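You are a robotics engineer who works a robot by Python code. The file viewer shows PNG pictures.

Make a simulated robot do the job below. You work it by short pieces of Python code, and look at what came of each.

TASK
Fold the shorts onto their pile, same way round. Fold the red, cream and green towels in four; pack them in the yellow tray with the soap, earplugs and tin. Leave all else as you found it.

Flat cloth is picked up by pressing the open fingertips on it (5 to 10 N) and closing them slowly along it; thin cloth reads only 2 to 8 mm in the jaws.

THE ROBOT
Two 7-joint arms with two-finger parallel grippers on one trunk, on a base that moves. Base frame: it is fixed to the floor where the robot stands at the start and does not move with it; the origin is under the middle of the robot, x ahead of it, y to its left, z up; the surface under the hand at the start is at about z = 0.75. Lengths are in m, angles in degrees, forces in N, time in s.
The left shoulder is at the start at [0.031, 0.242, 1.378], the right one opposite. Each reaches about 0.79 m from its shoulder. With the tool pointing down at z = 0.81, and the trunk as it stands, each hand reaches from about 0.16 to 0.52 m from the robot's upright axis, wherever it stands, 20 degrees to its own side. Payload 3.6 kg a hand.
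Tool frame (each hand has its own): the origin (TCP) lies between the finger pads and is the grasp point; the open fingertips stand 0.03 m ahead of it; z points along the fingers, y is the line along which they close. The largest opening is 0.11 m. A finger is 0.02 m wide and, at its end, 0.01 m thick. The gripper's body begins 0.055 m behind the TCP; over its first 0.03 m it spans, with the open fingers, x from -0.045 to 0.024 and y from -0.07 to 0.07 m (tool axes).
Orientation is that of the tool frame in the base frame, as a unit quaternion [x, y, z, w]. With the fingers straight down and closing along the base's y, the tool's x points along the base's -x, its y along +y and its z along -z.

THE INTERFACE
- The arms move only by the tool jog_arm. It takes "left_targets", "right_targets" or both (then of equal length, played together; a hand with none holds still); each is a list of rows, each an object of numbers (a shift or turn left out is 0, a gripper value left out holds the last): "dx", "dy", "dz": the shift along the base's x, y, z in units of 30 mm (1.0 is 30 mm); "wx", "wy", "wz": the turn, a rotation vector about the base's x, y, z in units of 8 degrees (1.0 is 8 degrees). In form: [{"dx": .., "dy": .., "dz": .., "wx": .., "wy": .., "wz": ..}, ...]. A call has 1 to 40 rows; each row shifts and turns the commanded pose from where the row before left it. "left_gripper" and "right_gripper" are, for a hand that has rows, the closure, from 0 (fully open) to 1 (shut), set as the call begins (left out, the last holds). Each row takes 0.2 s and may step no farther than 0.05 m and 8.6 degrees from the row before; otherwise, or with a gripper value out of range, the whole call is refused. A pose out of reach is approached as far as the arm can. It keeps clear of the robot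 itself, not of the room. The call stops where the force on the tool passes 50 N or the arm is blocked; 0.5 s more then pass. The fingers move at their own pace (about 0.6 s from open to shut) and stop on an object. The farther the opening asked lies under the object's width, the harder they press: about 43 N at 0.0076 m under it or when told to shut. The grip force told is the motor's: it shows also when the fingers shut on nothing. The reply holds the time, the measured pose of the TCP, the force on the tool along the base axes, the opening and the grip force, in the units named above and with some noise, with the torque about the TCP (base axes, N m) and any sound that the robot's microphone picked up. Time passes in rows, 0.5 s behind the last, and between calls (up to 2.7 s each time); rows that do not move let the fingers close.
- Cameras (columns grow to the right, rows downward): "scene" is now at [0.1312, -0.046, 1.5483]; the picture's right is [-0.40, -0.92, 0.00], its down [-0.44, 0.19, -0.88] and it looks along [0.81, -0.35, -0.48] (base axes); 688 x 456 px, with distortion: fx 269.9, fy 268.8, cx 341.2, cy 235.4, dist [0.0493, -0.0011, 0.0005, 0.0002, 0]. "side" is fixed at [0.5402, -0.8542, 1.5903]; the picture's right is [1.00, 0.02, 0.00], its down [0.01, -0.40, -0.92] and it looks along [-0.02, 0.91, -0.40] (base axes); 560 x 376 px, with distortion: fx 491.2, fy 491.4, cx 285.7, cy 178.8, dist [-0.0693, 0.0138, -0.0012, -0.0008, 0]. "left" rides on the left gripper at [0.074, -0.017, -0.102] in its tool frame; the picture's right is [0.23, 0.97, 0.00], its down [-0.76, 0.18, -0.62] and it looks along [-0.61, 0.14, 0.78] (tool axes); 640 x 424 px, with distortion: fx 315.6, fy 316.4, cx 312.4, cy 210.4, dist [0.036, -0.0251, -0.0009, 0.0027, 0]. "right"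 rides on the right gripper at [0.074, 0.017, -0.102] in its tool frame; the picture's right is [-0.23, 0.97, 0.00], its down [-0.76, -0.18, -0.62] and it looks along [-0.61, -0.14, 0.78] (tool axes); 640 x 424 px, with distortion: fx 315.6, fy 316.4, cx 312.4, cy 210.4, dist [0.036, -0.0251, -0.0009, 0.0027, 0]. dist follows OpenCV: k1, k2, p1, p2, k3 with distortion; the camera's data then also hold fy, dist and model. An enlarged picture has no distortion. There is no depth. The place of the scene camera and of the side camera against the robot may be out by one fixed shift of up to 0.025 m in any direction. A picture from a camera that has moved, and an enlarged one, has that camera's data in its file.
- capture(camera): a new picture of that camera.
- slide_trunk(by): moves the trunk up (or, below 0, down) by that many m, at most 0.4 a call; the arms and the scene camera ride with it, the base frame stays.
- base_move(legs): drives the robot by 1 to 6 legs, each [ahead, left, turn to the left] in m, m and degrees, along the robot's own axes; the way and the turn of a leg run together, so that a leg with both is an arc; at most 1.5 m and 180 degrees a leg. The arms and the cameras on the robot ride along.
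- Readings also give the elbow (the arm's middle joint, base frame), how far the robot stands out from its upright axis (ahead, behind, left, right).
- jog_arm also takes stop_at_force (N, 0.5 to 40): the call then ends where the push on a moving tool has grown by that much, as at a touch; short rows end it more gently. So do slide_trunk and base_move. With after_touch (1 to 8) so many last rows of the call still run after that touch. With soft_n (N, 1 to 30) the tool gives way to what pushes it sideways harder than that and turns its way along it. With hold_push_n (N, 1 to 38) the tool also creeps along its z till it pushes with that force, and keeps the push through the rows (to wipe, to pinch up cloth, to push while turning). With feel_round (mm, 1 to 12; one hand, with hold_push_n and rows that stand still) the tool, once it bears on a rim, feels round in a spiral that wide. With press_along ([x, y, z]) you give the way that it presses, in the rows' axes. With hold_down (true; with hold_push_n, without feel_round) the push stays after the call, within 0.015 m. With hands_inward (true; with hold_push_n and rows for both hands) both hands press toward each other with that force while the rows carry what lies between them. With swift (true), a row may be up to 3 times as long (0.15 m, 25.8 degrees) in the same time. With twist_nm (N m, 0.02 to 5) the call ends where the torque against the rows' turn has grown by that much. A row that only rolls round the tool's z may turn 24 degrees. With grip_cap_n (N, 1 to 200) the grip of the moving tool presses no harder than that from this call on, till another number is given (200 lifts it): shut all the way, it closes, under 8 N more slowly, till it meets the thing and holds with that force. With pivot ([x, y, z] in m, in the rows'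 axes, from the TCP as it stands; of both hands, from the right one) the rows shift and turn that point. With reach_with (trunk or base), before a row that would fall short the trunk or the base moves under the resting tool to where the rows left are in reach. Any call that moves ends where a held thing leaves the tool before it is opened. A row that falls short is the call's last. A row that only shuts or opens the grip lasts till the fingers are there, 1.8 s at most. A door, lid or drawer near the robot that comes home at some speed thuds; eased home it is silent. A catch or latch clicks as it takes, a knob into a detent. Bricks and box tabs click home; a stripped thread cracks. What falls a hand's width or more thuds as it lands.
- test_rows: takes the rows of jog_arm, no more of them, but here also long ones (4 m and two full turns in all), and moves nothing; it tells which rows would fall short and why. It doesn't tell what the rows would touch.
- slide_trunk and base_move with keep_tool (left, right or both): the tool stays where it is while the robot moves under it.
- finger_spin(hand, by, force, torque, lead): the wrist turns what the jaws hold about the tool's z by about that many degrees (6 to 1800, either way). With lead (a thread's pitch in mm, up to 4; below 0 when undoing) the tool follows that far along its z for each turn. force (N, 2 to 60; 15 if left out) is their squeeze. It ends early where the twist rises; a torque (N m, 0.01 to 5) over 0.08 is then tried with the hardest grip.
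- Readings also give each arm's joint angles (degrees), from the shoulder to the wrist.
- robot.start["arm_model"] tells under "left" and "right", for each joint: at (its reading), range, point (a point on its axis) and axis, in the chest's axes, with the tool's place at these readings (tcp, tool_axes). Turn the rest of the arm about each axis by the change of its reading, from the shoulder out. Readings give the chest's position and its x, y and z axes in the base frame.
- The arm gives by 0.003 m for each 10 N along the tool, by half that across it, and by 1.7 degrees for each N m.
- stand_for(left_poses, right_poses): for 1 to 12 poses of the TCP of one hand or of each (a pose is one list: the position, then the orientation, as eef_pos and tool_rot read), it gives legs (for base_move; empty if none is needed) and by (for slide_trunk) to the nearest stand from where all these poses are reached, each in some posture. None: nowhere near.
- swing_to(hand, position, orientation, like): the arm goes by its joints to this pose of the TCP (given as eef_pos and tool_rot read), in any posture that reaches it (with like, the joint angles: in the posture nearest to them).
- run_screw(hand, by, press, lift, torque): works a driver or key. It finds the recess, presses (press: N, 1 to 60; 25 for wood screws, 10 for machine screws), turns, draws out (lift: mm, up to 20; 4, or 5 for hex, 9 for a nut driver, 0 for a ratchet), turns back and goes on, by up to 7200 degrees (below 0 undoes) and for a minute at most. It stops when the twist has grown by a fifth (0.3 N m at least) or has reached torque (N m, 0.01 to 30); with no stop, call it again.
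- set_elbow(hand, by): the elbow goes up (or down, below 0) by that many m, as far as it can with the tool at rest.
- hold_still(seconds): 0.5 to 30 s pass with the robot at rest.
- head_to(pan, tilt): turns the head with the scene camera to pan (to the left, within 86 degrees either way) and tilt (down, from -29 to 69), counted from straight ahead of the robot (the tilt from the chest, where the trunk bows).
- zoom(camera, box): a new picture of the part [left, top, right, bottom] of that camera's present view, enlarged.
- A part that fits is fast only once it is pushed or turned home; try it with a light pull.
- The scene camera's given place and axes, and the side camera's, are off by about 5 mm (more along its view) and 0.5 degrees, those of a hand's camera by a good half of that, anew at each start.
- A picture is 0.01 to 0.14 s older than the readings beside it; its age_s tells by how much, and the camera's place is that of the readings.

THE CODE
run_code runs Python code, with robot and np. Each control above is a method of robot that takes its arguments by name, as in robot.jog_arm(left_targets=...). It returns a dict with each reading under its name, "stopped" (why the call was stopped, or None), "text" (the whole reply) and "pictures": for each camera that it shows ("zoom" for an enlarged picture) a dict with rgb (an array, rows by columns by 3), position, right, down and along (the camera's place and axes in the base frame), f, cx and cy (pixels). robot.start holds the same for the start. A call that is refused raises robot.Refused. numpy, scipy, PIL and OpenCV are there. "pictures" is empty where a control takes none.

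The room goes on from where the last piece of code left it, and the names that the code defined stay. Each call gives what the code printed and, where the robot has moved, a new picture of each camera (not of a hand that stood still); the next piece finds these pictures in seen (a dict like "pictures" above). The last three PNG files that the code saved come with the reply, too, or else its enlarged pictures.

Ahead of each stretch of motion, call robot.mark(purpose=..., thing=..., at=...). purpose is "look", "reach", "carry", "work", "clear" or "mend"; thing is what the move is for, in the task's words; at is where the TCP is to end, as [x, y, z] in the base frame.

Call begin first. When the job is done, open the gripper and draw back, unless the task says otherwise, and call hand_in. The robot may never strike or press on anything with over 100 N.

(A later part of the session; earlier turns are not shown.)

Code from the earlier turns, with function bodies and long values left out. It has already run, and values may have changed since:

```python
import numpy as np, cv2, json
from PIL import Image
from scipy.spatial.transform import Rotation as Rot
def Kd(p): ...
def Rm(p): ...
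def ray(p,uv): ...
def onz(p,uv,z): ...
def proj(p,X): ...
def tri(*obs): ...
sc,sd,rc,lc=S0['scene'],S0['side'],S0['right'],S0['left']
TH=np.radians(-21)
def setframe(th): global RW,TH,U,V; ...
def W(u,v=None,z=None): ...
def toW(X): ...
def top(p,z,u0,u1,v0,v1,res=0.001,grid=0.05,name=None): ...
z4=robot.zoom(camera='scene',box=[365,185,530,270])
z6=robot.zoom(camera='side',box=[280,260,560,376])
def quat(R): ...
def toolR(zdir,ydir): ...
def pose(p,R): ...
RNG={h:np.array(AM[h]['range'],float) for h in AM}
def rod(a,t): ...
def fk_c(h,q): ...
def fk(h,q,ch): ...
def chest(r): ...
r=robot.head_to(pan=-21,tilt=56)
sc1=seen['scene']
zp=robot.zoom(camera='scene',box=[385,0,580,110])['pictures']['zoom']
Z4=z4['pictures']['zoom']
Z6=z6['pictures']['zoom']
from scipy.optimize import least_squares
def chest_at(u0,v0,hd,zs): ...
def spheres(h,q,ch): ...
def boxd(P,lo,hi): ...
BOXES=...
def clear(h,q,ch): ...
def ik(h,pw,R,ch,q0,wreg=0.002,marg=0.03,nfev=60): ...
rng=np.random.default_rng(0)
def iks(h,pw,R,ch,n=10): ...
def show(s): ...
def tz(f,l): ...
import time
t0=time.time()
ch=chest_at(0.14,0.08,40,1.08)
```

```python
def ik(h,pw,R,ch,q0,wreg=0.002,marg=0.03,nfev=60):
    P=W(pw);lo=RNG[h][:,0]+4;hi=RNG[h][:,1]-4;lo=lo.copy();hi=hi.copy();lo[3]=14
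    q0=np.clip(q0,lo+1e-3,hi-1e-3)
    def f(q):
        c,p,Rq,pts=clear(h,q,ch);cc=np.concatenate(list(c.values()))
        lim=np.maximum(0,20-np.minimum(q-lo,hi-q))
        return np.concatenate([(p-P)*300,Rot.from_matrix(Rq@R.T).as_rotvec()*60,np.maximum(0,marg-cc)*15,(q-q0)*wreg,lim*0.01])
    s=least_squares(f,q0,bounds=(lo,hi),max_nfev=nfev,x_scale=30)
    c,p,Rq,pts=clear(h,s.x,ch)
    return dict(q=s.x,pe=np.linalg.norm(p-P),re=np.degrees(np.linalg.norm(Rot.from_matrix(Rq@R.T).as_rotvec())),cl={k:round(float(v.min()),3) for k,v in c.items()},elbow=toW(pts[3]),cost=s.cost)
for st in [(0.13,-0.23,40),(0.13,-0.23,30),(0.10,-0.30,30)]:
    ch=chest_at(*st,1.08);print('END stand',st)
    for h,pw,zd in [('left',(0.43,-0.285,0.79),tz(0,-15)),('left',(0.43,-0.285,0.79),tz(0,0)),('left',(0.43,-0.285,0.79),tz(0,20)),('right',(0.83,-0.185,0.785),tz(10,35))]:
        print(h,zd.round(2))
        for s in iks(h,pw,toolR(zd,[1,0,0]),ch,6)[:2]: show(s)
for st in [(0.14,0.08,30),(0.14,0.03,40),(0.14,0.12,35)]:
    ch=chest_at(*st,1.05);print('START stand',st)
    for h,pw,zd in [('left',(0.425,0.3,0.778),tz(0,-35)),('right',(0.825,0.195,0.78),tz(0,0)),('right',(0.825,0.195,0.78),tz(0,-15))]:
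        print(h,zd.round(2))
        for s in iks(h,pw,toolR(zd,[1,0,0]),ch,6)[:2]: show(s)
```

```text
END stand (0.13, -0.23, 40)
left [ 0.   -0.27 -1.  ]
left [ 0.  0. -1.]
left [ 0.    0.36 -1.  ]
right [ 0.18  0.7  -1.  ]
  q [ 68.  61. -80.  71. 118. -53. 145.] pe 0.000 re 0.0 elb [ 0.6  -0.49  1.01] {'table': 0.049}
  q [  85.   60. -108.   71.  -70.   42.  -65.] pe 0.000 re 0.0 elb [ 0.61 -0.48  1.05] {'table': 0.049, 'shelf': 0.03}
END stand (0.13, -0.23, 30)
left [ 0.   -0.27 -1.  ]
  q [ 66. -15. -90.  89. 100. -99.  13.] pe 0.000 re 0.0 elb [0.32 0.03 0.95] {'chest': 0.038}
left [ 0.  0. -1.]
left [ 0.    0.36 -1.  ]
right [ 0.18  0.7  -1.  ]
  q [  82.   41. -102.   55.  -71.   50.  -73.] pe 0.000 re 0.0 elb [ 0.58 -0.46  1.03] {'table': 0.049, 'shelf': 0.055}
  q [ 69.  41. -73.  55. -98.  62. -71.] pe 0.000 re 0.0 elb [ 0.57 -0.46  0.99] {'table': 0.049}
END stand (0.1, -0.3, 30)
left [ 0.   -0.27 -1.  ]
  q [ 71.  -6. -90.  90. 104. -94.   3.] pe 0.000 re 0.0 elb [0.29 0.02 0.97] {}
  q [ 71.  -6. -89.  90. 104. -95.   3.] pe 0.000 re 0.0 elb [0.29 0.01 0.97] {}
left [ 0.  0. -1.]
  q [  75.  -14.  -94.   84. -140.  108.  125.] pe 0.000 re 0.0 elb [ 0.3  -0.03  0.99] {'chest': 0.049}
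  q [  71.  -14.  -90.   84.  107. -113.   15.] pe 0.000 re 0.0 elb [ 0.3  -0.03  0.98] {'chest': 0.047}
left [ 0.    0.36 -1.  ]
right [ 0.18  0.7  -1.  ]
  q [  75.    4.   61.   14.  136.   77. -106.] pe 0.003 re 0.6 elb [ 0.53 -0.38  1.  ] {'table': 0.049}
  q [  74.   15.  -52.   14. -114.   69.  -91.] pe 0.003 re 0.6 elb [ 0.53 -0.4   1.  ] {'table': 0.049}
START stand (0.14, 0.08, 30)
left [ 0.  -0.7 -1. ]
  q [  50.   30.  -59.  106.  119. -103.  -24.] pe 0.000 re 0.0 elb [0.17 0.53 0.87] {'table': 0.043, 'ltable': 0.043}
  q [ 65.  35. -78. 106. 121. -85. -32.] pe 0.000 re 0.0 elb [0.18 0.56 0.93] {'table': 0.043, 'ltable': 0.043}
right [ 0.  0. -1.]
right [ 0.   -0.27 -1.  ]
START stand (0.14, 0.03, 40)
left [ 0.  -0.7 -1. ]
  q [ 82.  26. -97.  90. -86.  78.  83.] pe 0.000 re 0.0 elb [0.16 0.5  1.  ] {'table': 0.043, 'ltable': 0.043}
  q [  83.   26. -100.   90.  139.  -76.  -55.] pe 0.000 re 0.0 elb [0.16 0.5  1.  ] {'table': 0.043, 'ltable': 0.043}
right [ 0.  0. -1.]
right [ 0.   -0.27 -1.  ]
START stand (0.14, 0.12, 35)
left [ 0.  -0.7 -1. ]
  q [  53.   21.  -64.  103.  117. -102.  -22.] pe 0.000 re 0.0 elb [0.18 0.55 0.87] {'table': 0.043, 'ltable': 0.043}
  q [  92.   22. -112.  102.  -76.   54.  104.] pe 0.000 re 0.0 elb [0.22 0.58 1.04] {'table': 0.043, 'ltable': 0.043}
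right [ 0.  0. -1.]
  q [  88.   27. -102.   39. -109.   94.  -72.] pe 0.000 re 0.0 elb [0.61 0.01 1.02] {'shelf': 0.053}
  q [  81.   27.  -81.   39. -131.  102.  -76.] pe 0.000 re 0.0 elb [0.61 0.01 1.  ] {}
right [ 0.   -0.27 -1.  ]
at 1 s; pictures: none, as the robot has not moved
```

```python
def armarm(ql,qr,ch):
    A=spheres('left',ql,ch)[0];B=spheres('right',qr,ch)[0]
    return float((np.linalg.norm(A[:,None,:3]-B[None,:,:3],axis=2)-A[:,None,3]-B[None,:,3]).min())
def Rt(az,tilt,flip=False):
    "closing axis horizontal; tool leans by tilt toward azimuth az (deg from u, +left). flip=False: camera on the side it leans away from (under), True: on top"
    a=np.radians(az);t=np.radians(tilt);d=np.array([np.cos(a),np.sin(a),0])
    z=d*np.sin(t)+np.array([0,0,-np.cos(t)]);y=np.array([-d[1],d[0],0])
    return toolR(z,-y if flip else y)
for st in [(0.15,0.18,-10),(0.15,0.18,-18)]:
    ch=chest_at(*st,1.03);print('START stand',st)
    for h,pw,R,nm in [('left',(0.82,0.2,0.772),Rt(-65,40),'L under'),('left',(0.82,0.2,0.772),Rt(-65,40,True),'L top'),('left',(0.82,0.2,0.772),Rt(-80,35),'L under80'),
                   ('right',(0.435,0.3,0.78),Rt(90,5),'R cam right'),('right',(0.435,0.3,0.78),Rt(90,5,True),'R cam left')]:
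        print(nm)
        for s in iks(h,pw,R,ch,10)[:4]: show(s)
```

```text
START stand (0.15, 0.18, -10)
L under
  q [  61.   14.  -36.   51. -140.   81.  116.] pe 0.000 re 0.0 elb [0.5  0.42 0.89] {'table': 0.025}
  q [ 70.  22. -64.  51. 104. -66. -19.] pe 0.000 re 0.0 elb [0.52 0.45 0.93] {'table': 0.025}
  q [ 75.  23. -78.  51. 114. -59. -22.] pe 0.000 re 0.0 elb [0.52 0.46 0.95] {'table': 0.025}
  q [ 72.  22. -69.  51. 108. -64. -20.] pe 0.000 re 0.0 elb [0.52 0.46 0.94] {'table': 0.025}
L top
  q [  72.   23.  -70.   51. -106.   63.  -54.] pe 0.000 re 0.0 elb [0.52 0.46 0.94] {'table': 0.037}
  q [ 80.  24. -89.  51. -86.  54. -53.] pe 0.000 re 0.0 elb [0.53 0.46 0.97] {'table': 0.037}
  q [ 81.  24. -91.  51. 124. -53. 155.] pe 0.000 re 0.0 elb [0.53 0.46 0.97] {'table': 0.037}
  q [ 56.  -4.   7.  51.  56. -99. 155.] pe 0.000 re 0.0 elb [0.49 0.35 0.87] {'table': 0.037}
L under80
  q [  78.   12.  -72.   27. -101.   79.   93.] pe 0.000 re 0.0 elb [0.53 0.4  0.96] {'table': 0.037}
  q [ 69.   4. -17.  27.  78. -95. -39.] pe 0.000 re 0.0 elb [0.52 0.37 0.94] {'table': 0.037}
  q [ 79.  12. -77.  27. 129. -77. -43.] pe 0.000 re 0.0 elb [0.53 0.4  0.97] {'table': 0.037}
  q [ 74.  10. -50.  27. 105. -86. -39.] pe 0.000 re 0.0 elb [0.52 0.39 0.95] {'table': 0.037}
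R cam right
  q [  76.  -15.  -89.   92.  110. -109.   41.] pe 0.000 re 0.0 elb [ 0.44 -0.01  0.95] {'chest': 0.048}
  q [  76.  -15.  -89.   92. -141.  110.  150.] pe 0.000 re 0.0 elb [ 0.44 -0.01  0.95] {'chest': 0.048}
  q [  76.  -15.  -89.   92. -141.  110.  150.] pe 0.000 re 0.0 elb [ 0.44 -0.01  0.95] {'chest': 0.048}
  q [  64.  -16.  -80.   92.  108. -127.   46.] pe 0.000 re 0.0 elb [0.42 0.   0.9 ] {'chest': 0.034}
R cam left
  q [  81.  -15.  -93.   92. -133.  103.  -25.] pe 0.000 re 0.0 elb [ 0.44 -0.01  0.97] {'chest': 0.05}
  q [  77.  -15.  -90.   92.  110. -108. -139.] pe 0.000 re 0.0 elb [ 0.44 -0.01  0.96] {'chest': 0.048}
  q [  80.  -15.  -92.   92. -135.  105.  -26.] pe 0.000 re 0.0 elb [ 0.44 -0.01  0.97] {'chest': 0.05}
  q [  77.  -15.  -90.   92. -139.  108.  -28.] pe 0.000 re 0.0 elb [ 0.44 -0.01  0.96] {'chest': 0.049}
START stand (0.15, 0.18, -18)
L under
  q [  66.   37.  -65.   66. -111.   63.  135.] pe 0.000 re 0.0 elb [0.54 0.49 0.93] {'table': 0.025}
  q [  61.   35.  -54.   66. -120.   69.  132.] pe 0.000 re 0.0 elb [0.53 0.48 0.91] {'table': 0.025}
  q [ 51.  23. -25.  66.  84. -88. -10.] pe 0.000 re 0.0 elb [0.51 0.44 0.86] {'table': 0.025, 'ltable': 0.036}
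  q [ 79.  40. -90.  66. -90.  49. 138.] pe 0.000 re 0.0 elb [0.55 0.49 0.97] {'table': 0.025}
L top
  q [  52.   -8.   29.   67.   46. -114.  154.] pe 0.000 re 0.0 elb [0.49 0.29 0.85] {'table': 0.029}
  q [  52.   -8.   29.   67.   46. -114.  154.] pe 0.000 re 0.0 elb [0.49 0.29 0.85] {'table': 0.029}
  q [  52.   -8.   29.   67.   46. -114.  154.] pe 0.000 re 0.0 elb [0.49 0.29 0.85] {'table': 0.029}
  q [  54.  -11.   35.   67.  146.  114. -105.] pe 0.000 re 0.0 elb [0.49 0.28 0.86] {'table': 0.037}
L under80
  q [  68.   30.  -57.   52. -115.   81.  106.] pe 0.000 re 0.0 elb [0.55 0.45 0.93] {'table': 0.037}
  q [  63.   27.  -44.   52. -128.   88.  103.] pe 0.000 re 0.0 elb [0.54 0.44 0.91] {'table': 0.037}
  q [ 85.  33. -98.  52. 138. -62. -38.] pe 0.000 re 0.0 elb [0.56 0.45 0.99] {'table': 0.037}
  q [ 66.  29. -53.  52. 109. -84. -27.] pe 0.000 re 0.0 elb [0.55 0.44 0.92] {'table': 0.037}
R cam right
R cam left
at 1 s; pictures: none, as the robot has not moved
```

```python
ST={}
def upd(r):
    if 'left_eef_pos' in r or 'right_eef_pos' in r:
        for k,v in r.items():
            if k not in('pictures','text'): ST[k]=v
    return r
upd(robot.start)
def cur(h): return toW(ST[h+'_eef_pos']),Rot.from_quat(ST[h+'_tool_rot']).as_matrix()
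def rep(r,hands=('left','right')):
    upd(r);print('stopped:',r['stopped'],' t',ST['t'])
    for k in r:
        if k not in robot.start and k!='pictures': print('   ',k,':',r[k] if r[k] is not None else '')
    for h in hands:
        p,R=cur(h);print(' ',h,'p',p.round(4),'z',toW(R[:,2]).round(2),'y',toW(R[:,1]).round(2),'F',toW(ST[h+'_contact_force']).round(1),'w',ST[h+'_grip_width'],'gf',ST[h+'_gripper_force'],'q',np.round(ST[h+'_joint angles']),'elb',toW(ST[h+'_elbow']).round(2))
    x,y,hd=ST['robot x, y, heading'];print('  base',toW([x,y,0])[:2].round(3),round(hd-np.degrees(TH),1),'zs',ST['chest position'][2])
    return r
robot.mark(purpose="reach",thing="shorts",at=[0.4725,0.0604,1.036])
rep(robot.slide_trunk(by=-0.35));
rep(robot.head_to(pan=-21,tilt=30));
```

```text
stopped: None  t 6.3
  left p [0.4198 0.2258 1.0367] z [ 0.01  0.   -1.  ] y [-0.36  0.93 -0.  ] F [-0.   0.1  0.1] w 0.11 gf 0.0 q [ 149.   22. -102.   99.  162. -108.  108.] elb [0.22 0.44 1.21]
  right p [ 0.3902 -0.1419  1.0922] z [-0.    0.01 -1.  ] y [-0.35  0.93  0.01] F [ 0.3  0.3 -0.3] w 0.11 gf 0.1 q [  29.  126.   36.  128.  -73.  119. -169.] elb [ 0.29 -0.41  1.22]
  base [ 0.    -0.001] 21.2 zs 1.0296
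stopped: None  t 7.6
  left p [0.4193 0.226  1.0365] z [ 0.01  0.   -1.  ] y [-0.36  0.93 -0.  ] F [-0.1  0.1  0.2] w 0.11 gf 0.0 q [ 149.   22. -102.  100.  162. -108.  108.] elb [0.22 0.44 1.21]
  right p [ 0.3902 -0.1419  1.0917] z [-0.    0.01 -1.  ] y [-0.35  0.93  0.01] F [ 0.3 -0.1 -0.4] w 0.11 gf 0.0 q [  29.  126.   36.  128.  -73.  119. -169.] elb [ 0.29 -0.41  1.22]
  base [ 0.    -0.001] 21.2 zs 1.0295
at 8 s; pictures: scene, right, left, side
```

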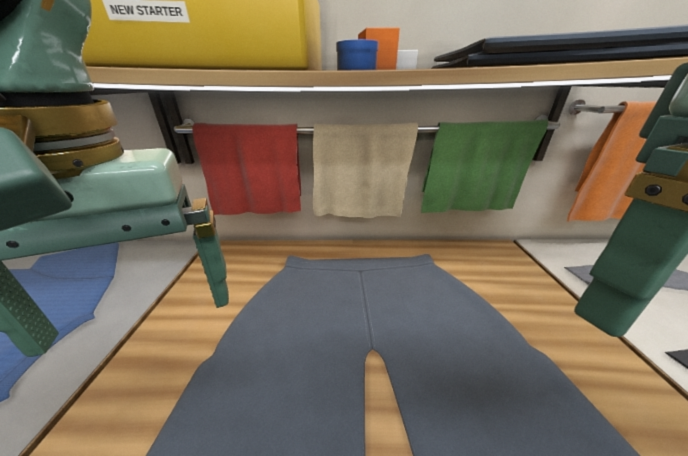

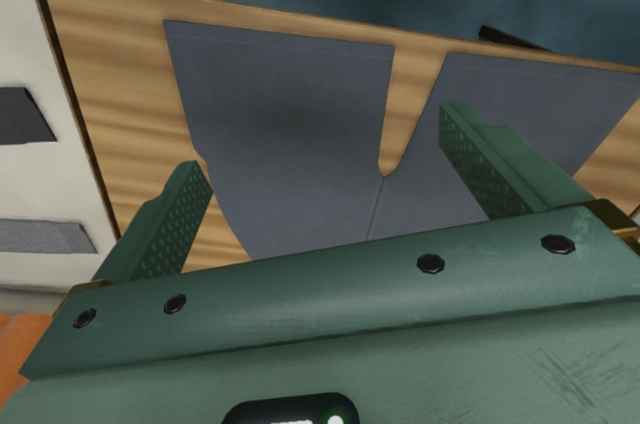

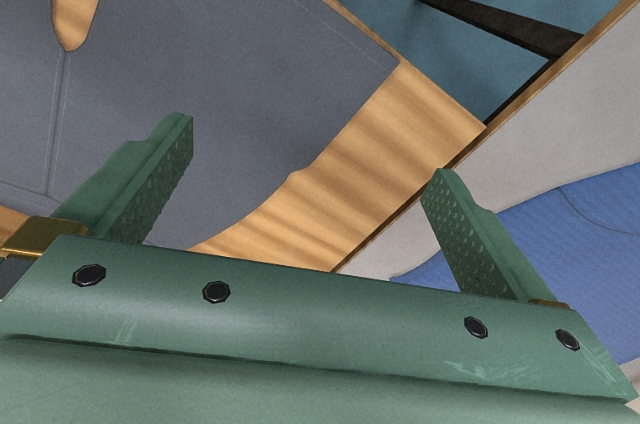

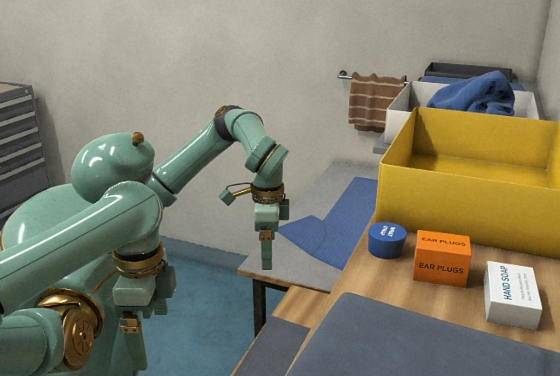

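```python
print(ST['chest position'],ST['chest axes'],ST['stands out'],ST['trunk travel left (down, up)'])
sc2=seen['scene'];rc2=seen['right'];lc2=seen['left'];sd2=seen['side']
print(sc2['position'],toW(sc2['position']),sc2['along'])
za=robot.zoom(camera='scene',box=[140,75,360,235])['pictures']['zoom']
zb=robot.zoom(camera='scene',box=[400,75,640,235])['pictures']['zoom']
for nm,a,b in [('red BL',(221,214),(228,146)),('red BR',(301,211),(296,144)),('cream BL',(315,215),(306,146)),('cream BR',(402,215),(373,148)),('green BL',(421,212),(388,144)),('green BR',(513,208),(455,141)),('waistL',(288,256),(291,177)),('waistR',(429,254),(392,175)),('crotch',(373,350),(343,241)),('table far R',(514,240),(458,160))]:
    X,e=tri((sc2,a),(sc1,b));print(nm,toW(X),np.round(e,4))
```

```text
[0.1163, -0.0001, 1.0295] [[0.9467, 0.0, -0.3221], [0.0, 1.0, 0.0001], [0.3221, -0.0001, 0.9467]] [0.52, 0.27, 0.39, 0.56] [-0.142, 0.621]
[ 0.2672 -0.0414  1.1879] [0.2643 0.0571 1.1879] [ 0.8078 -0.3102 -0.5012]
red BL [0.9292 0.3989 0.8671] [0.0159 0.0159]
red BR [0.909  0.1647 0.8888] [0.0024 0.0024]
cream BL [0.9179 0.1308 0.8733] [0.0036 0.0036]
cream BR [ 0.898  -0.1018  0.8816] [0.0013 0.0013]
green BL [ 0.9239 -0.1576  0.878 ] [0.001 0.001]
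green BR [ 0.917  -0.388   0.8924] [0. 0.]
waistL [0.8596 0.1977 0.7796] [0.0009 0.0009]
waistR [ 0.8807 -0.1843  0.7709] [0.0014 0.0014]
crotch [0.5712 0.0026 0.7818] [0.0005 0.0005]
table far R [ 0.9642 -0.455   0.7675] [0.0007 0.0007]
at 8 s; pictures: 026_zoom.png, 027_zoom.png
```

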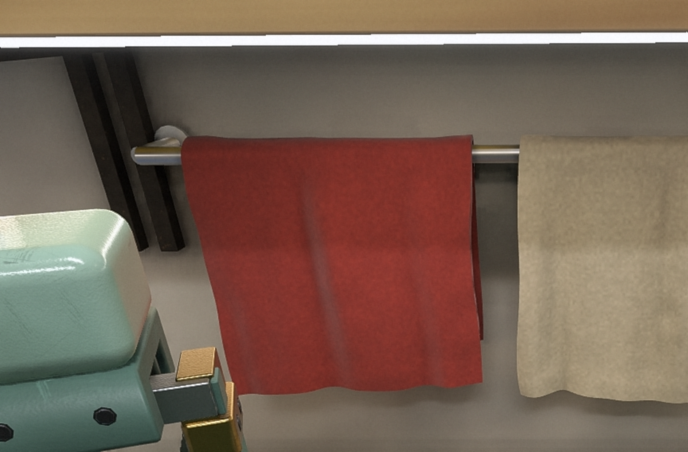

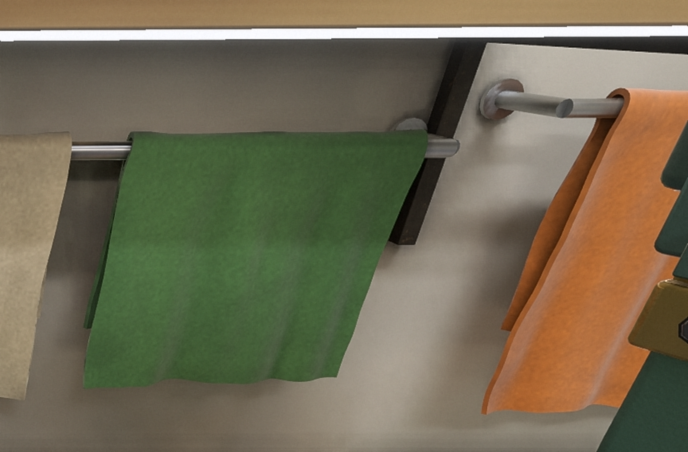

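```python
def zoom(cam,box): return robot.zoom(camera=cam,box=[int(b) for b in box])['pictures']['zoom']
for nm,obs in [('crotch',[(lc2,(71,51)),(rc2,(388,176)),(rc,(359,101)),(lc,(178,9))]),('hemL',[(lc2,(400,61)),(lc,(362,14)),(rc,(518,27))]),('tableFL',[(lc2,(486,126)),(lc,(417,58)),(rc,(582,35))]),('hemLin',[(rc2,(448,52)),(rc,(392,13))])]:
    X,e=tri(*obs);print(nm,toW(X),np.round(e,4),[toW(onz(p,uv,0.755))[:2].round(3) for p,uv in obs])
print('hemR',toW(onz(rc2,(163,20),0.755)),'hemRin',toW(onz(rc2,(395,45),0.755)))
print('scene crotch',toW(onz(sc2,(373,350),0.755)),toW(onz(sc1,(343,241),0.755)))
top(rc2,0.755,0.3,0.95,-0.5,0.5,res=0.00125,name='a.png');
top(lc2,0.755,0.3,0.95,-0.5,0.5,res=0.00125,name='b.png');
top(sc2,0.755,0.35,1.0,-0.5,0.5,res=0.00125,name='c.png');
```

```text
crotch [0.5776 0.0079 0.7525] [0.0012 0.0034 0.005  0.0028] [array([0.576, 0.008]), array([0.575, 0.01 ]), array([0.579, 0.003]), array([0.575, 0.011])]
hemL [0.3806 0.3195 0.7369] [0.0027 0.0016 0.0016] [array([0.379, 0.316]), array([0.379, 0.315]), array([0.38 , 0.307])]
tableFL [0.3761 0.4693 0.7395] [0.0018 0.0004 0.0019] [array([0.375, 0.46 ]), array([0.375, 0.463]), array([0.376, 0.455])]
hemLin [0.3871 0.0279 0.7654] [0.0013 0.0013] [array([0.388, 0.033]), array([0.389, 0.03 ])]
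hemR [ 0.3985 -0.3183  0.755 ] hemRin [ 0.3881 -0.0358  0.755 ]
scene crotch [ 0.591  -0.0012  0.755 ] [0.589  0.0027 0.755 ]
at 8 s; pictures: a.png, b.png, c.png
```

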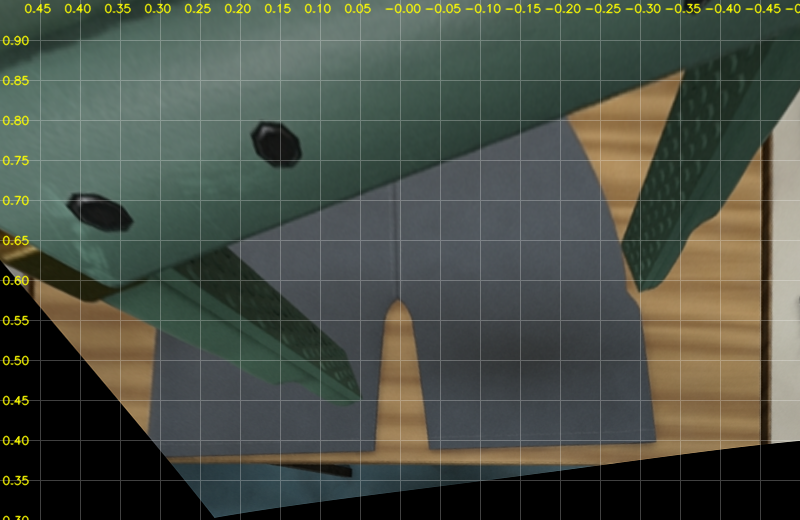

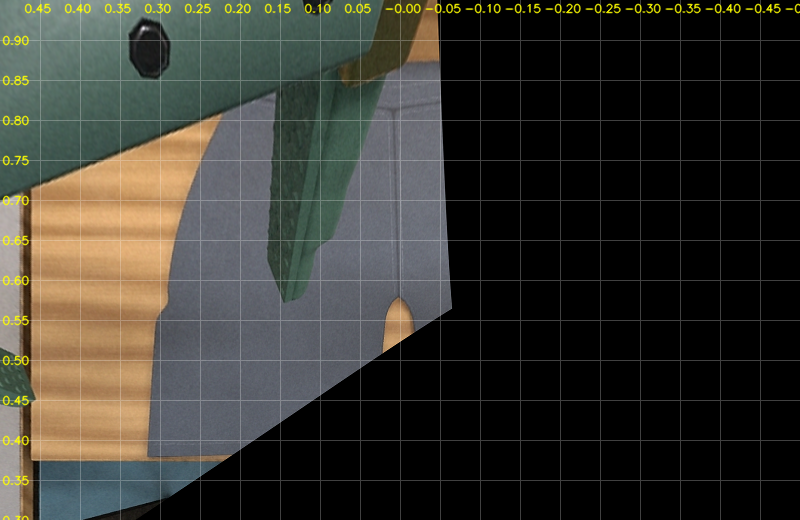

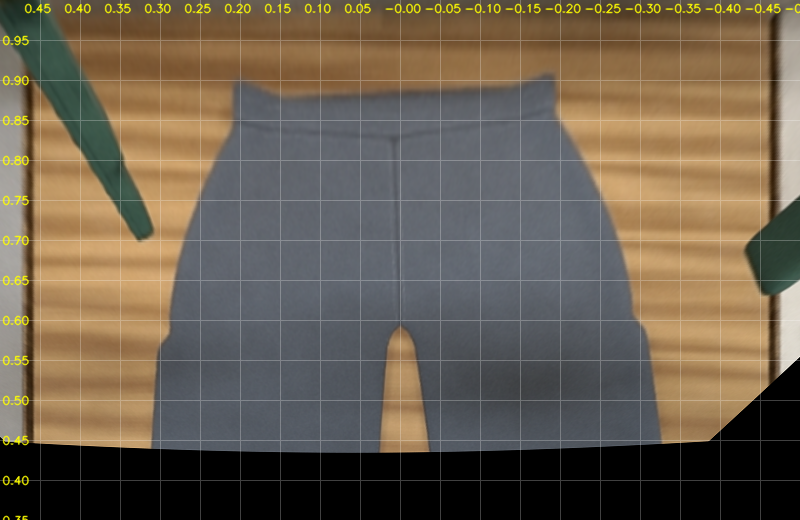

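```python
def chest_at(u0,v0,hd,zs=1.0295,cx=0.1163,tilt=18.79):
    a=TH+np.radians(hd);Rz=Rot.from_euler('z',a).as_matrix()
    return W(u0,v0,zs)+Rz@np.array([cx,0,0]),Rz@Rot.from_euler('y',np.radians(tilt)).as_matrix()
BOXES['rail']=((0.89,-1.5,1.04),(1,0.43,1.09))
chn=chest(ST)
for h in('left','right'): print(fk(h,np.array(ST[h+'_joint angles']),chn)[0],ST[h+'_eef_pos'])
for st in [(0.08,0.18,0),(0.08,0.18,-8)]:
    ch=chest_at(*st);print('START stand',st)
    for h,pw,R,nm in [('left',(0.82,0.2,0.772),Rt(-70,40),'L under'),('left',(0.82,0.2,0.772),Rt(-70,40,True),'L top'),('left',(0.82,0.2,0.772),Rt(-85,35),'L under85'),
                   ('right',(0.43,0.3,0.78),Rt(90,5),'R cam right'),('right',(0.43,0.3,0.78),Rt(90,5,True),'R cam left'),('right',(0.43,0.3,0.78),Rt(90,20,True),'R cam left20')]:
        print(nm)
        for s in iks(h,pw,R,ch,10)[:3]: show(s)
```

```text
[0.4721 0.0609 1.0374] [0.4724, 0.0607, 1.0365]
[ 0.3131 -0.2722  1.0924] [0.3134, -0.2723, 1.0917]
START stand (0.08, 0.18, 0)
L under
  q [ 82.   1. -37.  40.  87. -84. -27.] pe 0.000 re 0.0 elb [0.5  0.41 0.91] {'table': 0.025}
  q [ 93.   8. -75.  40. -99.  67. 113.] pe 0.000 re 0.0 elb [0.52 0.44 0.95] {'table': 0.025}
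  q [ 84.   3. -43.  40.  92. -81. -27.] pe 0.000 re 0.0 elb [0.51 0.42 0.91] {'table': 0.025}
L top
  q [ 91.   8. -69.  41. 113. -69. 151.] pe 0.000 re 0.0 elb [0.52 0.44 0.94] {'table': 0.037}
  q [ 94.   8. -79.  41. -95.  65. -67.] pe 0.000 re 0.0 elb [0.52 0.44 0.95] {'table': 0.037}
  q [  91.    8.  -69.   41. -106.   69.  -68.] pe 0.000 re 0.0 elb [0.52 0.44 0.94] {'table': 0.037}
L under85
R cam right
  q [  94.   -7.  -90.  105.  111. -111.   58.] pe 0.000 re 0.0 elb [0.51 0.01 0.95] {'chest': 0.04}
  q [  96.   -7.  -91.  105.  111. -109.   57.] pe 0.000 re 0.0 elb [0.51 0.01 0.95] {'chest': 0.04}
  q [  91.   -7.  -88.  105.  111. -116.   59.] pe 0.000 re 0.0 elb [0.51 0.01 0.93] {'chest': 0.04}
R cam left
  q [  95.   -7.  -90.  105. -140.  110.  -13.] pe 0.000 re 0.0 elb [0.51 0.01 0.95] {'chest': 0.04}
  q [  95.   -7.  -90.  105. -140.  110.  -13.] pe 0.000 re 0.0 elb [0.51 0.01 0.95] {'chest': 0.04}
  q [  96.   -7.  -91.  105. -139.  108.  -12.] pe 0.000 re 0.0 elb [0.51 0.01 0.96] {'chest': 0.04}
R cam left20
  q [  94.    2.  -92.  115. -139.   90.   -3.] pe 0.000 re 0.0 elb [ 0.52 -0.04  0.94] {'chest': 0.028}
  q [ 54.  -8. -63. 115. 160. 147. -61.] pe 0.000 re 0.0 elb [0.4  0.01 0.78] {'table': -0.038, 'chest': 0.028}
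START stand (0.08, 0.18, -8)
L under
  q [ 74.  16. -34.  60.  90. -88. -17.] pe 0.000 re 0.0 elb [0.52 0.43 0.87] {'table': 0.025, 'ltable': 0.048}
  q [  83.   24.  -59.   60. -117.   73.  121.] pe 0.000 re 0.0 elb [0.53 0.47 0.91] {'table': 0.025}
  q [  81.   23.  -55.   60. -121.   75.  120.] pe 0.000 re 0.0 elb [0.53 0.46 0.9 ] {'table': 0.025}
L top
  q [100.  28. -95.  60. -80.  53. -56.] pe 0.000 re 0.0 elb [0.55 0.48 0.98] {'table': 0.037}
  q [  79.   22.  -50.   60. -125.   78.  -62.] pe 0.000 re 0.0 elb [0.53 0.46 0.89] {'table': 0.037}
  q [ 97.  28. -88.  60. -88.  56. -55.] pe 0.000 re 0.0 elb [0.54 0.48 0.96] {'table': 0.037}
L under85
  q [100.  20. -93.  44. -80.  72.  97.] pe 0.000 re 0.0 elb [0.56 0.44 0.98] {'table': 0.037}
  q [ 110.   16. -123.   44.  -45.   63.   90.] pe 0.000 re 0.0 elb [0.56 0.42 1.02] {'table': 0.037}
  q [ 86.  15. -51.  44. 109. -91. -33.] pe 0.000 re 0.0 elb [0.54 0.42 0.92] {'table': 0.037}
R cam right
  q [  93.  -16.  -90.   97.  111. -111.   50.] pe 0.000 re 0.0 elb [ 0.47 -0.    0.95] {'chest': 0.044}
  q [  90.  -17.  -88.   97.  110. -116.   52.] pe 0.000 re 0.0 elb [ 0.47 -0.    0.93] {'chest': 0.045}
  q [  88.  -17.  -87.   97.  110. -118.   53.] pe 0.000 re 0.0 elb [ 0.47 -0.    0.92] {'chest': 0.045}
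R cam left
  q [  94.  -16.  -91.   97. -140.  110.  -21.] pe 0.000 re 0.0 elb [ 0.48 -0.    0.95] {'chest': 0.044}
  q [  94.  -16.  -91.   97. -140.  110.  -21.] pe 0.000 re 0.0 elb [ 0.48 -0.    0.95] {'chest': 0.044}
  q [  95.  -16.  -91.   97. -139.  109.  -20.] pe 0.000 re 0.0 elb [ 0.48 -0.    0.95] {'chest': 0.044}
R cam left20
  q [  93.   -8.  -91.  107. -137.   91.  -11.] pe 0.000 re 0.0 elb [ 0.48 -0.05  0.94] {'chest': 0.033}
  q [  91.   -8.  -90.  107. -139.   93.  -12.] pe 0.000 re 0.0 elb [ 0.48 -0.05  0.93] {'chest': 0.033}
  q [  97.   -8.  -94.  107. -132.   85.   -7.] pe 0.000 re 0.0 elb [ 0.49 -0.05  0.96] {'chest': 0.033}
at 8 s; pictures: none, as the robot has not moved
```

```python
def jpath(h,q0,q1,ch,other=None,n=15):
    res={};dev=0;zmin=9;p0=fk(h,q0,ch)[0];p1=fk(h,q1,ch)[0]
    for t in np.linspace(0,1,n):
        q=q0+(q1-q0)*t;c,p,R,pts=clear(h,q,ch)
        for k,v in c.items(): res[k]=min(res.get(k,9),round(float(v.min()),3))
        if other is not None: res['arm']=min(res.get('arm',9),round(armarm(q,other,ch) if h=='left' else armarm(other,q,ch),3))
        d=p1-p0;s=np.clip((p-p0)@d/(d@d),0,1);dev=max(dev,np.linalg.norm(p-p0-s*d));zmin=min(zmin,p[2])
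    return {k:v for k,v in res.items() if v<0.1},round(dev,3),round(zmin,3)
def qn(h): return np.array(ST[h+'_joint angles'],float)
st1=(0.08,0.17,-5);ch1=chest_at(*st1);chn=chest(ST)
RL1=Rt(-72,38);RR1=Rt(90,8,True)
sL=ik('left',(0.79,0.245,0.87),RL1,ch1,np.array([88,10,-55,50,100,-80,-27.]),wreg=0.003);show(sL)
sR=ik('right',(0.425,0.28,0.875),RR1,ch1,np.array([100,-7,-95,100,-130,100,-13.]),wreg=0.003);show(sR)
print(armarm(sL['q'],sR['q'],ch1))
gL=ik('left',(0.82,0.215,0.772),RL1,ch1,sL['q']);gR=ik('right',(0.425,0.3,0.78),RR1,ch1,sR['q']);show(gL);show(gR);print(armarm(gL['q'],gR['q'],ch1))
print('left swing',jpath('left',qn('left'),sL['q'],chn,qn('right')))
print('right swing',jpath('right',qn('right'),sR['q'],chn,sL['q']))
for t in np.linspace(0,1,6):
    ch=chest_at(0.08*t,0.17*t,21.2-26.2*t)
    print(t,[{k:round(float(v.min()),3) for k,v in clear(h,s['q'],ch)[0].items() if v.min()<0.08} for h,s in(('left',sL),('right',sR))])
```

```text
q [ 89.  30. -55.  72. 112. -90.  -7.] pe 0.000 re 0.0 elb [0.52 0.51 0.95] {}
  q [ 112.  -10.  -85.  106. -121.  104.  -12.] pe 0.000 re 0.0 elb [ 0.5  -0.03  1.04] {'chest': 0.021, 'head': 0.042}
0.03959853738604885
  q [ 84.  19. -56.  53. 105. -79. -23.] pe 0.000 re 0.0 elb [0.52 0.45 0.91] {'table': 0.03}
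  q [  98.  -13.  -93.  101. -134.  101.  -12.] pe 0.000 re 0.0 elb [ 0.49 -0.01  0.97] {'chest': 0.041}
-0.011915775854649077
left swing ({'shelf': 0.073, 'head': 0.042}, np.float64(0.064), np.float64(0.87))
right swing ({'shelf': 0.028, 'chest': 0.021, 'head': 0.042, 'arm': 0.04}, np.float64(0.16), np.float64(0.875))
0.0 [{}, {'chest': 0.021, 'head': 0.042}]
0.2 [{}, {'chest': 0.021, 'head': 0.042}]
0.4 [{'shelf': 0.064}, {'chest': 0.021, 'head': 0.042}]
0.6000000000000001 [{'shelf': 0.063}, {'chest': 0.021, 'head': 0.042}]
0.8 [{'shelf': 0.063}, {'chest': 0.021, 'head': 0.042}]
1.0 [{'shelf': 0.063}, {'chest': 0.021, 'head': 0.042}]
at 8 s; pictures: none, as the robot has not moved
```

```python
def armarm2(ql,qr,ch):
    A=spheres('left',ql,ch)[0];B=spheres('right',qr,ch)[0]
    D=(np.linalg.norm(A[:,None,:3]-B[None,:,:3],axis=2)-A[:,None,3]-B[None,:,3]);i,j=np.unravel_index(D.argmin(),D.shape);return round(float(D.min()),3),int(i),int(j)
for st in [(0.08,0.17,-5),(0.09,0.19,-6),(0.10,0.19,-8)]:
  ch=chest_at(*st);print(st)
  for q3 in(-55,-90,-115):
    gL=ik('left',(0.82,0.215,0.772),RL1,ch,np.array([95,20,q3,55,120,-60,-23.]),wreg=0.003)
    out=[]
    for R,q in[(Rt(90,8,True),sR['q']),(Rt(90,15,True),sR['q']),(Rt(90,5),np.array([96,-7,-91,105,111,-109,57.])),(Rt(90,12),np.array([96,-7,-91,105,111,-109,57.]))]:
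        gR=ik('right',(0.425,0.3,0.78),R,ch,q);out.append((armarm2(gL['q'],gR['q'],ch),gR['cl']['chest'],round(gR['q'][1])))
    print('  ',gL['elbow'].round(2),out)
```

```text
(0.08, 0.17, -5)
   [0.53 0.46 0.93] [((0.001, 1, 9), 0.041, -13), ((0.01, 1, 9), 0.033, -9), ((0.042, 1, 5), 0.045, -15), ((0.065, 1, 5), 0.036, -11)]
   [0.53 0.47 0.96] [((0.017, 1, 9), 0.041, -13), ((0.024, 1, 9), 0.033, -9), ((0.047, 1, 5), 0.045, -15), ((0.068, 0, 5), 0.036, -11)]
   [0.54 0.47 0.98] [((0.026, 1, 9), 0.041, -13), ((0.032, 1, 9), 0.033, -9), ((0.048, 1, 5), 0.045, -15), ((0.069, 0, 5), 0.036, -11)]
(0.09, 0.19, -6)
   [0.54 0.48 0.93] [((0.017, 1, 9), 0.025, -11), ((0.028, 1, 9), 0.018, -7), ((0.055, 0, 5), 0.029, -13), ((0.076, 0, 5), 0.021, -9)]
   [0.55 0.49 0.96] [((0.033, 1, 9), 0.025, -11), ((0.042, 1, 9), 0.018, -7), ((0.058, 0, 5), 0.029, -13), ((0.079, 0, 5), 0.021, -9)]
   [0.55 0.49 0.98] [((0.042, 1, 9), 0.025, -11), ((0.05, 1, 9), 0.018, -7), ((0.058, 0, 5), 0.029, -13), ((0.08, 0, 5), 0.021, -9)]
(0.1, 0.19, -8)
   [0.55 0.5  0.93] [((0.026, 1, 9), 0.018, -14), ((0.038, 1, 9), 0.011, -10), ((0.051, 0, 5), 0.022, -16), ((0.073, 0, 5), 0.014, -11)]
   [0.56 0.5  0.97] [((0.044, 1, 9), 0.018, -14), ((0.053, 1, 9), 0.011, -10), ((0.054, 0, 5), 0.022, -16), ((0.076, 0, 5), 0.014, -11)]
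   [0.56 0.5  0.99] [((0.054, 1, 9), 0.018, -14), ((0.061, 0, 9), 0.011, -10), ((0.055, 0, 5), 0.022, -16), ((0.077, 0, 5), 0.014, -11)]
at 8 s; pictures: none, as the robot has not moved
```

```python
def rotW(axis,deg): return Rot.from_rotvec(W(np.array(axis,float)/np.linalg.norm(axis))*np.radians(deg)).as_matrix()
def track(h,path,q,verbose=True):
    for st,pw,R in path:
        s=ik(h,pw,R,chest_at(*st),q,wreg=0.002);q=s['q']
        if verbose: show(s)
    return q
stA=(0.085,0.18,-6);stB=(0.085,-0.1,-6);stC=(0.085,-0.3,-6)
for nm,R0,qs in [('L under',Rt(-72,38),[[90,20,-80,55,120,-60,-23]]),('L top',Rt(-72,42,True),[[91,20,-80,55,120,-60,151],[94,20,-80,55,-95,60,-67]])]:
  for q in qs:
    print(nm,q)
    path=[(stA,(0.79,0.245,0.87),R0),(stA,(0.82,0.215,0.772),R0),(stA,(0.82,0.14,0.84),R0),(stB,(0.82,-0.14,0.84),R0),(stC,(0.82,-0.14,0.84),rotW([1,0,0],30)@R0),(stC,(0.83,-0.19,0.79),rotW([1,0,0],55)@R0)]
    s=ik('left',path[0][1],R0,chest_at(*stA),np.array(q,float));print(' swing',jpath('left',qn('left'),s['q'],chn,qn('right')))
    track('left',path,np.array(q,float))
for nm,R0,qs in [('R camleft',Rt(90,10,True),[[100,-7,-95,100,-130,100,-13],[90,-15,-90,92,110,-108,-139]]),('R camright',Rt(90,8),[[96,-7,-91,105,111,-109,57],[90,-15,-89,92,-141,110,150]])]:
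  for q in qs:
    print(nm,q)
    path=[(stA,(0.425,0.28,0.87),R0),(stA,(0.425,0.3,0.78),R0),(stA,(0.425,0.16,0.92),R0),(stB,(0.43,-0.2,0.88),rotW([1,0,0],20)@R0),(stC,(0.43,-0.2,0.88),rotW([1,0,0],30)@R0),(stC,(0.44,-0.29,0.79),rotW([1,0,0],45)@R0)]
    s=ik('right',path[0][1],R0,chest_at(*stA),np.array(q,float));print(' swing',jpath('right',qn('right'),s['q'],chn,sL['q']))
    track('right',path,np.array(q,float))
```

```text
L under [90, 20, -80, 55, 120, -60, -23]
 swing ({'shelf': 0.082, 'head': 0.042}, np.float64(0.045), np.float64(0.87))
  q [103.  36. -80.  75. 123. -72. -12.] pe 0.000 re 0.0 elb [0.53 0.54 1.  ] {}
  q [ 94.  25. -80.  57. 119. -65. -25.] pe 0.000 re 0.0 elb [0.54 0.48 0.95] {'table': 0.03}
  q [102.  15. -81.  53. 119. -68. -15.] pe 0.000 re 0.0 elb [0.56 0.43 0.99] {}
  q [102.  15. -81.  53. 119. -68. -15.] pe 0.000 re 0.0 elb [0.56 0.15 0.99] {}
  q [110.  32. -93.  63. 118. -91. -10.] pe 0.000 re 0.0 elb [0.54 0.03 1.03] {'shelf': 0.058, 'rail': 0.05}
  q [ 108.    8. -104.   43.  110. -101.   -3.] pe 0.000 re 0.0 elb [ 0.56 -0.09  1.01] {}
L top [91, 20, -80, 55, 120, -60, 151]
 swing ({'shelf': 0.074, 'head': 0.042}, np.float64(0.038), np.float64(0.87))
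  q [ 114.   37. -102.   76.  136.  -55.  156.] pe 0.000 re 0.0 elb [0.53 0.54 1.04] {}
  q [101.  26. -99.  59. 136. -51. 143.] pe 0.000 re 0.0 elb [0.54 0.49 0.98] {'table': 0.035}
  q [ 112.   17. -106.   56.  141.  -51.  152.] pe 0.000 re 0.0 elb [0.56 0.44 1.03] {'rail': 0.05}
  q [ 112.   17. -106.   56.  142.  -51.  151.] pe 0.000 re 0.0 elb [0.56 0.16 1.03] {'rail': 0.05}
  q [ 125.   29. -124.   65.  136.  -69.  157.] pe 0.000 re 0.0 elb [0.53 0.03 1.09] {'shelf': 0.029, 'rail': 0.054}
  q [ 119.    6. -135.   48.  132.  -80.  168.] pe 0.000 re 0.0 elb [ 0.55 -0.1   1.06] {'shelf': 0.05}
L top [94, 20, -80, 55, -95, 60, -67]
 swing ({'shelf': 0.003, 'tray': 0.022, 'head': 0.042}, np.float64(0.262), np.float64(0.87))
  q [101.  37. -79.  76. -95.  68. -52.] pe 0.000 re 0.0 elb [0.52 0.54 0.99] {}
  q [ 92.  26. -78.  59. -93.  61. -62.] pe 0.000 re 0.0 elb [0.54 0.49 0.94] {'table': 0.035}
  q [100.  17. -80.  56. -96.  64. -53.] pe 0.000 re 0.0 elb [0.55 0.44 0.98] {'rail': 0.05}
  q [100.  17. -80.  56. -96.  64. -53.] pe 0.000 re 0.0 elb [0.55 0.16 0.98] {'rail': 0.05}
  q [ 113.   34.  -98.   65. -108.   84.  -62.] pe 0.000 re 0.0 elb [0.53 0.04 1.04] {'rail': 0.054}
  q [ 112.   11. -112.   48. -119.   92.  -61.] pe 0.000 re 0.0 elb [ 0.56 -0.08  1.03] {}
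R camleft [100, -7, -95, 100, -130, 100, -13]
 swing ({'shelf': 0.035, 'chest': 0.011, 'head': 0.037, 'arm': 0.046}, np.float64(0.158), np.float64(0.87))
  q [ 112.   -9.  -86.  109. -121.  101.   -9.] pe 0.000 re 0.0 elb [ 0.5  -0.03  1.04] {'chest': 0.011, 'head': 0.037}
  q [  98.  -12.  -94.  104. -133.   98.  -10.] pe 0.000 re 0.0 elb [ 0.5  -0.01  0.97] {'chest': 0.031}
  q [ 112.   13.  -75.  128. -117.  111.  -16.] pe 0.000 re 0.1 elb [ 0.5  -0.15  1.05] {'chest': -0.012, 'head': -0.012}
  q [ 103.   44.  -78.  140. -108.   82.  -25.] pe 0.009 re 2.4 elb [ 0.41 -0.58  1.  ] {'chest': 0.054}
  q [  98.    7.  -81.  125. -131.   76.    0.] pe 0.000 re 0.0 elb [ 0.5  -0.6   0.97] {'chest': 0.002, 'head': 0.043}
  q [  77.   35.  -86.  132. -130.   48.  -14.] pe 0.000 re 0.0 elb [ 0.41 -0.73  0.88] {'table': 0.039, 'chest': 0.058}
R camleft [90, -15, -90, 92, 110, -108, -139]
 swing ({'shelf': -0.022, 'tray': 0.055, 'chest': 0.011, 'head': 0.037, 'arm': 0.046}, np.float64(0.323), np.float64(0.87))
  q [ 111.   -9.  -85.  109.  121. -101. -127.] pe 0.000 re 0.0 elb [ 0.5  -0.03  1.04] {'chest': 0.011, 'head': 0.037}
  q [  96.  -12.  -92.  104.  106. -101. -129.] pe 0.000 re 0.0 elb [ 0.49 -0.01  0.96] {'chest': 0.031}
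  q [ 116.   14.  -78.  128.  134. -105. -127.] pe 0.000 re 0.1 elb [ 0.49 -0.15  1.07] {'chest': -0.012, 'head': -0.012}
  q [  89.   41.  -64.  140.  121.  -96. -152.] pe 0.009 re 2.4 elb [ 0.42 -0.56  0.95] {'chest': 0.054}
  q [  86.    5.  -73.  125.   94.  -91. -136.] pe 0.000 re 0.0 elb [ 0.48 -0.58  0.91] {'chest': 0.002, 'head': 0.043}
  q [ 102.   32. -111.  132.   57.  -26. -152.] pe 0.000 re 0.0 elb [ 0.45 -0.72  0.98] {'table': 0.039, 'chest': 0.058}
R camright [96, -7, -91, 105, 111, -109, 57]
 swing ({'shelf': -0.041, 'tray': 0.049, 'chest': 0.013, 'head': 0.039, 'arm': 0.078}, np.float64(0.327), np.float64(0.87))
  q [ 111.  -10.  -85.  107.  123. -104.   54.] pe 0.000 re 0.0 elb [ 0.5  -0.02  1.04] {'chest': 0.013, 'head': 0.039}
  q [  96.  -13.  -92.  103.  108. -104.   52.] pe 0.000 re 0.0 elb [ 0.49 -0.01  0.96] {'chest': 0.033}
  q [ 117.   12.  -78.  127.  136. -107.   54.] pe 0.000 re 0.1 elb [ 0.5  -0.14  1.07] {'chest': -0.015, 'head': -0.013}
  q [ 96.  41. -71. 140. 121. -92.  28.] pe 0.008 re 2.1 elb [ 0.42 -0.56  0.98] {'chest': 0.04}
  q [ 92.   5. -77. 124.  95. -86.  45.] pe 0.000 re 0.0 elb [ 0.49 -0.58  0.94] {'chest': 0.001, 'head': 0.04}
  q [ 69.  33. -77. 133.  79. -60.  11.] pe 0.000 re 0.0 elb [ 0.39 -0.72  0.85] {'table': 0.011, 'chest': 0.05}
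R camright [90, -15, -89, 92, -141, 110, 150]
 swing ({'table': 0.072, 'shelf': 0.039, 'chest': 0.013, 'head': 0.039, 'arm': 0.078}, np.float64(0.18), np.float64(0.87))
  q [  98.  -12.  -77.  107. -143.  125.  156.] pe 0.000 re 0.0 elb [ 0.5  -0.01  0.97] {'chest': 0.013, 'head': 0.039}
  q [  89.  -13.  -87.  103. -148.  114.  159.] pe 0.000 re 0.0 elb [ 0.48 -0.01  0.92] {'chest': 0.033}
  q [  99.    6.  -64.  127. -140.  138.  149.] pe 0.000 re 0.1 elb [ 0.5  -0.12  0.98] {'chest': -0.015, 'head': -0.013}
  q [  91.   40.  -65.  140. -118.   98.  151.] pe 0.008 re 2.1 elb [ 0.42 -0.56  0.96] {'chest': 0.04}
  q [  78.    0.  -67.  124. -149.  105.  160.] pe 0.000 re 0.0 elb [ 0.47 -0.56  0.88] {'table': 0.056, 'chest': 0.001, 'head': 0.04}
  q [  31.   10.  -39.  133. -160.  109.  116.] pe 0.000 re 0.0 elb [ 0.28 -0.6   0.73] {'table': 0.006, 'chest': 0.05}
at 8 s; pictures: none, as the robot has not moved
```

```python
def clear(h,q,ch):
    S,p,R,pts=spheres(h,q,ch);Pw=S[:,:3]@RW;out={}
    for k,(lo,hi) in BOXES.items(): out[k]=boxd(Pw,lo,hi)-S[:,3]
    Pc=(S[:,:3]-ch[0])@ch[1];dz=np.maximum(np.maximum(Pc[:,2]+0.03,-0.30-Pc[:,2]),0)
    rr=np.hypot(Pc[:,0],Pc[:,1]);dd=np.hypot(np.maximum(rr-0.04,0),dz)-0.122-S[:,3];out['chest']=dd[1:]
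    out['head']=np.linalg.norm(Pc-np.array([0.01,0,0.19]),axis=1)-0.10-S[:,3]
    return out,p,R,pts
stA=(0.085,0.19,-6);chA=chest_at(*stA);chn=chest(ST)
RL1=Rt(-70,38);RR1=Rt(90,10,True)
sL=ik('left',(0.80,0.235,0.85),RL1,chA,np.array([103,30,-90,70,123,-65,-12.]),wreg=0.003);show(sL)
sR=ik('right',(0.435,0.29,0.85),RR1,chA,np.array([100,-10,-92,104,-130,100,-10.]),wreg=0.003);show(sR)
print(armarm2(sL['q'],sR['q'],chA))
gL=ik('left',(0.83,0.21,0.772),RL1,chA,sL['q']);gR=ik('right',(0.43,0.3,0.78),RR1,chA,sR['q']);show(gL);show(gR);print(armarm2(gL['q'],gR['q'],chA))
print('left swing',jpath('left',qn('left'),sL['q'],chn,qn('right')))
print('right swing',jpath('right',qn('right'),sR['q'],chn,sL['q']))
def swing(h,q,ch=None):
    p,R,_,_=fk(h,q,chest(ST))
    return robot.swing_to(hand=h,position=[float(a) for a in p],orientation=[float(a) for a in quat(R)],like=[float(a) for a in q])
robot.mark(purpose="reach",thing="shorts",at=list(map(float,W(0.83,0.21,0.772))))
rep(swing('left',sL['q']));
```

```text
q [105.  32. -88.  72. 123. -64. -13.] pe 0.000 re 0.0 elb [0.54 0.53 1.01] {}
  q [ 107.   -8.  -87.  108. -125.  102.  -12.] pe 0.000 re 0.0 elb [ 0.5  -0.02  1.02] {'chest': 0.038}
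(0.053, 1, 9)
  q [ 97.  21. -86.  53. 123. -61. -26.] pe 0.000 re 0.0 elb [0.55 0.47 0.96] {'table': 0.03}
  q [  97.  -10.  -93.  105. -135.   99.  -11.] pe 0.000 re 0.0 elb [ 0.5  -0.01  0.96] {'chest': 0.038}
(0.025, 1, 9)
left swing ({'shelf': 0.075, 'head': 0.081}, np.float64(0.046), np.float64(0.85))
right swing ({'table': 0.098, 'shelf': 0.037, 'chest': 0.038, 'head': 0.094, 'arm': 0.053}, np.float64(0.167), np.float64(0.85))
stopped: None  t 10.3
  left p [0.6177 0.3651 0.8489] z [ 0.45 -0.42 -0.79] y [ 0.68  0.73 -0.  ] F [ 0.3 -0.7 -0.8] w 0.11 gf 0.2 q [103.  32. -84.  71. 121. -67. -12.] elb [0.25 0.51 1.  ]
  right p [ 0.3904 -0.1418  1.0918] z [-0.    0.01 -1.  ] y [-0.35  0.93  0.01] F [-0.1 -0.1 -0.6] w 0.11 gf 0.0 q [  29.  126.   36.  128.  -73.  119. -169.] elb [ 0.29 -0.41  1.22]
  base [ 0.    -0.001] 21.2 zs 1.0295
at 10 s; pictures: scene, left, side
```

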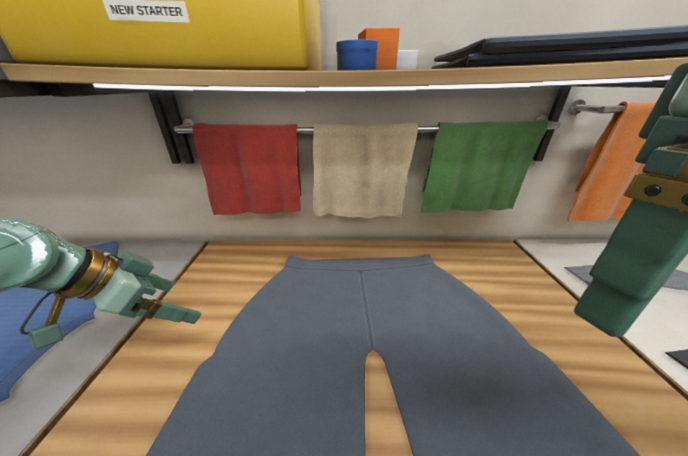

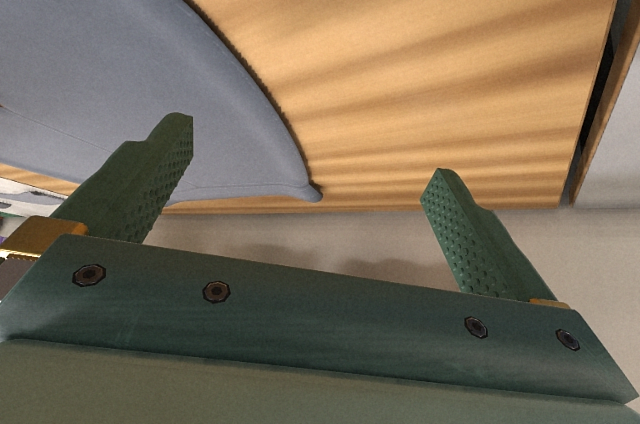

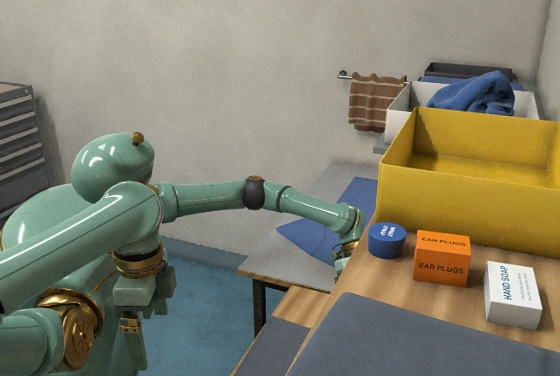

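```python
lc3=seen['left'];sc3=seen['scene']
q0=qn('right');q1=sR['q']
for t in np.linspace(0,1,11):
    q=q0+(q1-q0)*t;c,p,R,pts=clear('right',q,chest(ST));S=spheres('right',q,chest(ST))[0];i=c['shelf'].argmin()
    print(round(t,1),toW(p).round(2),'shelf',c['shelf'].min().round(3),i,toW(S[i,:3]).round(2),'z',toW(R[:,2]).round(2))
z=zoom('left',[200,110,380,230])
```

```text
0.0 [ 0.39 -0.14  1.09] shelf 0.196 8 [ 0.41 -0.18  1.17] z [-0.    0.01 -1.  ]
0.1 [ 0.43 -0.17  1.08] shelf 0.169 5 [ 0.43 -0.21  1.26] z [-0.02  0.23 -0.97]
0.2 [ 0.46 -0.17  1.05] shelf 0.12 5 [ 0.47 -0.25  1.22] z [-0.05  0.42 -0.91]
0.3 [ 0.49 -0.15  1.01] shelf 0.077 5 [ 0.51 -0.26  1.17] z [-0.12  0.55 -0.83]
0.4 [ 0.51 -0.11  0.98] shelf 0.043 5 [ 0.55 -0.23  1.12] z [-0.21  0.62 -0.75]
0.5 [ 0.51 -0.04  0.95] shelf 0.037 5 [ 0.57 -0.16  1.09] z [-0.31  0.63 -0.71]
0.6 [0.48 0.04 0.94] shelf 0.05 5 [ 0.56 -0.07  1.07] z [-0.4   0.58 -0.71]
0.7 [0.44 0.12 0.93] shelf 0.081 5 [0.53 0.03 1.07] z [-0.44  0.48 -0.75]
0.8 [0.38 0.18 0.91] shelf 0.14 5 [0.46 0.11 1.07] z [-0.41  0.36 -0.84]
0.9 [0.32 0.23 0.89] shelf 0.144 2 [ 0.5  -0.07  0.98] z [-0.29  0.24 -0.93]
1.0 [0.27 0.25 0.85] shelf 0.143 2 [0.47 0.   1.02] z [-0.08  0.15 -0.98]
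at 10 s; pictures: 030_zoom.png
```

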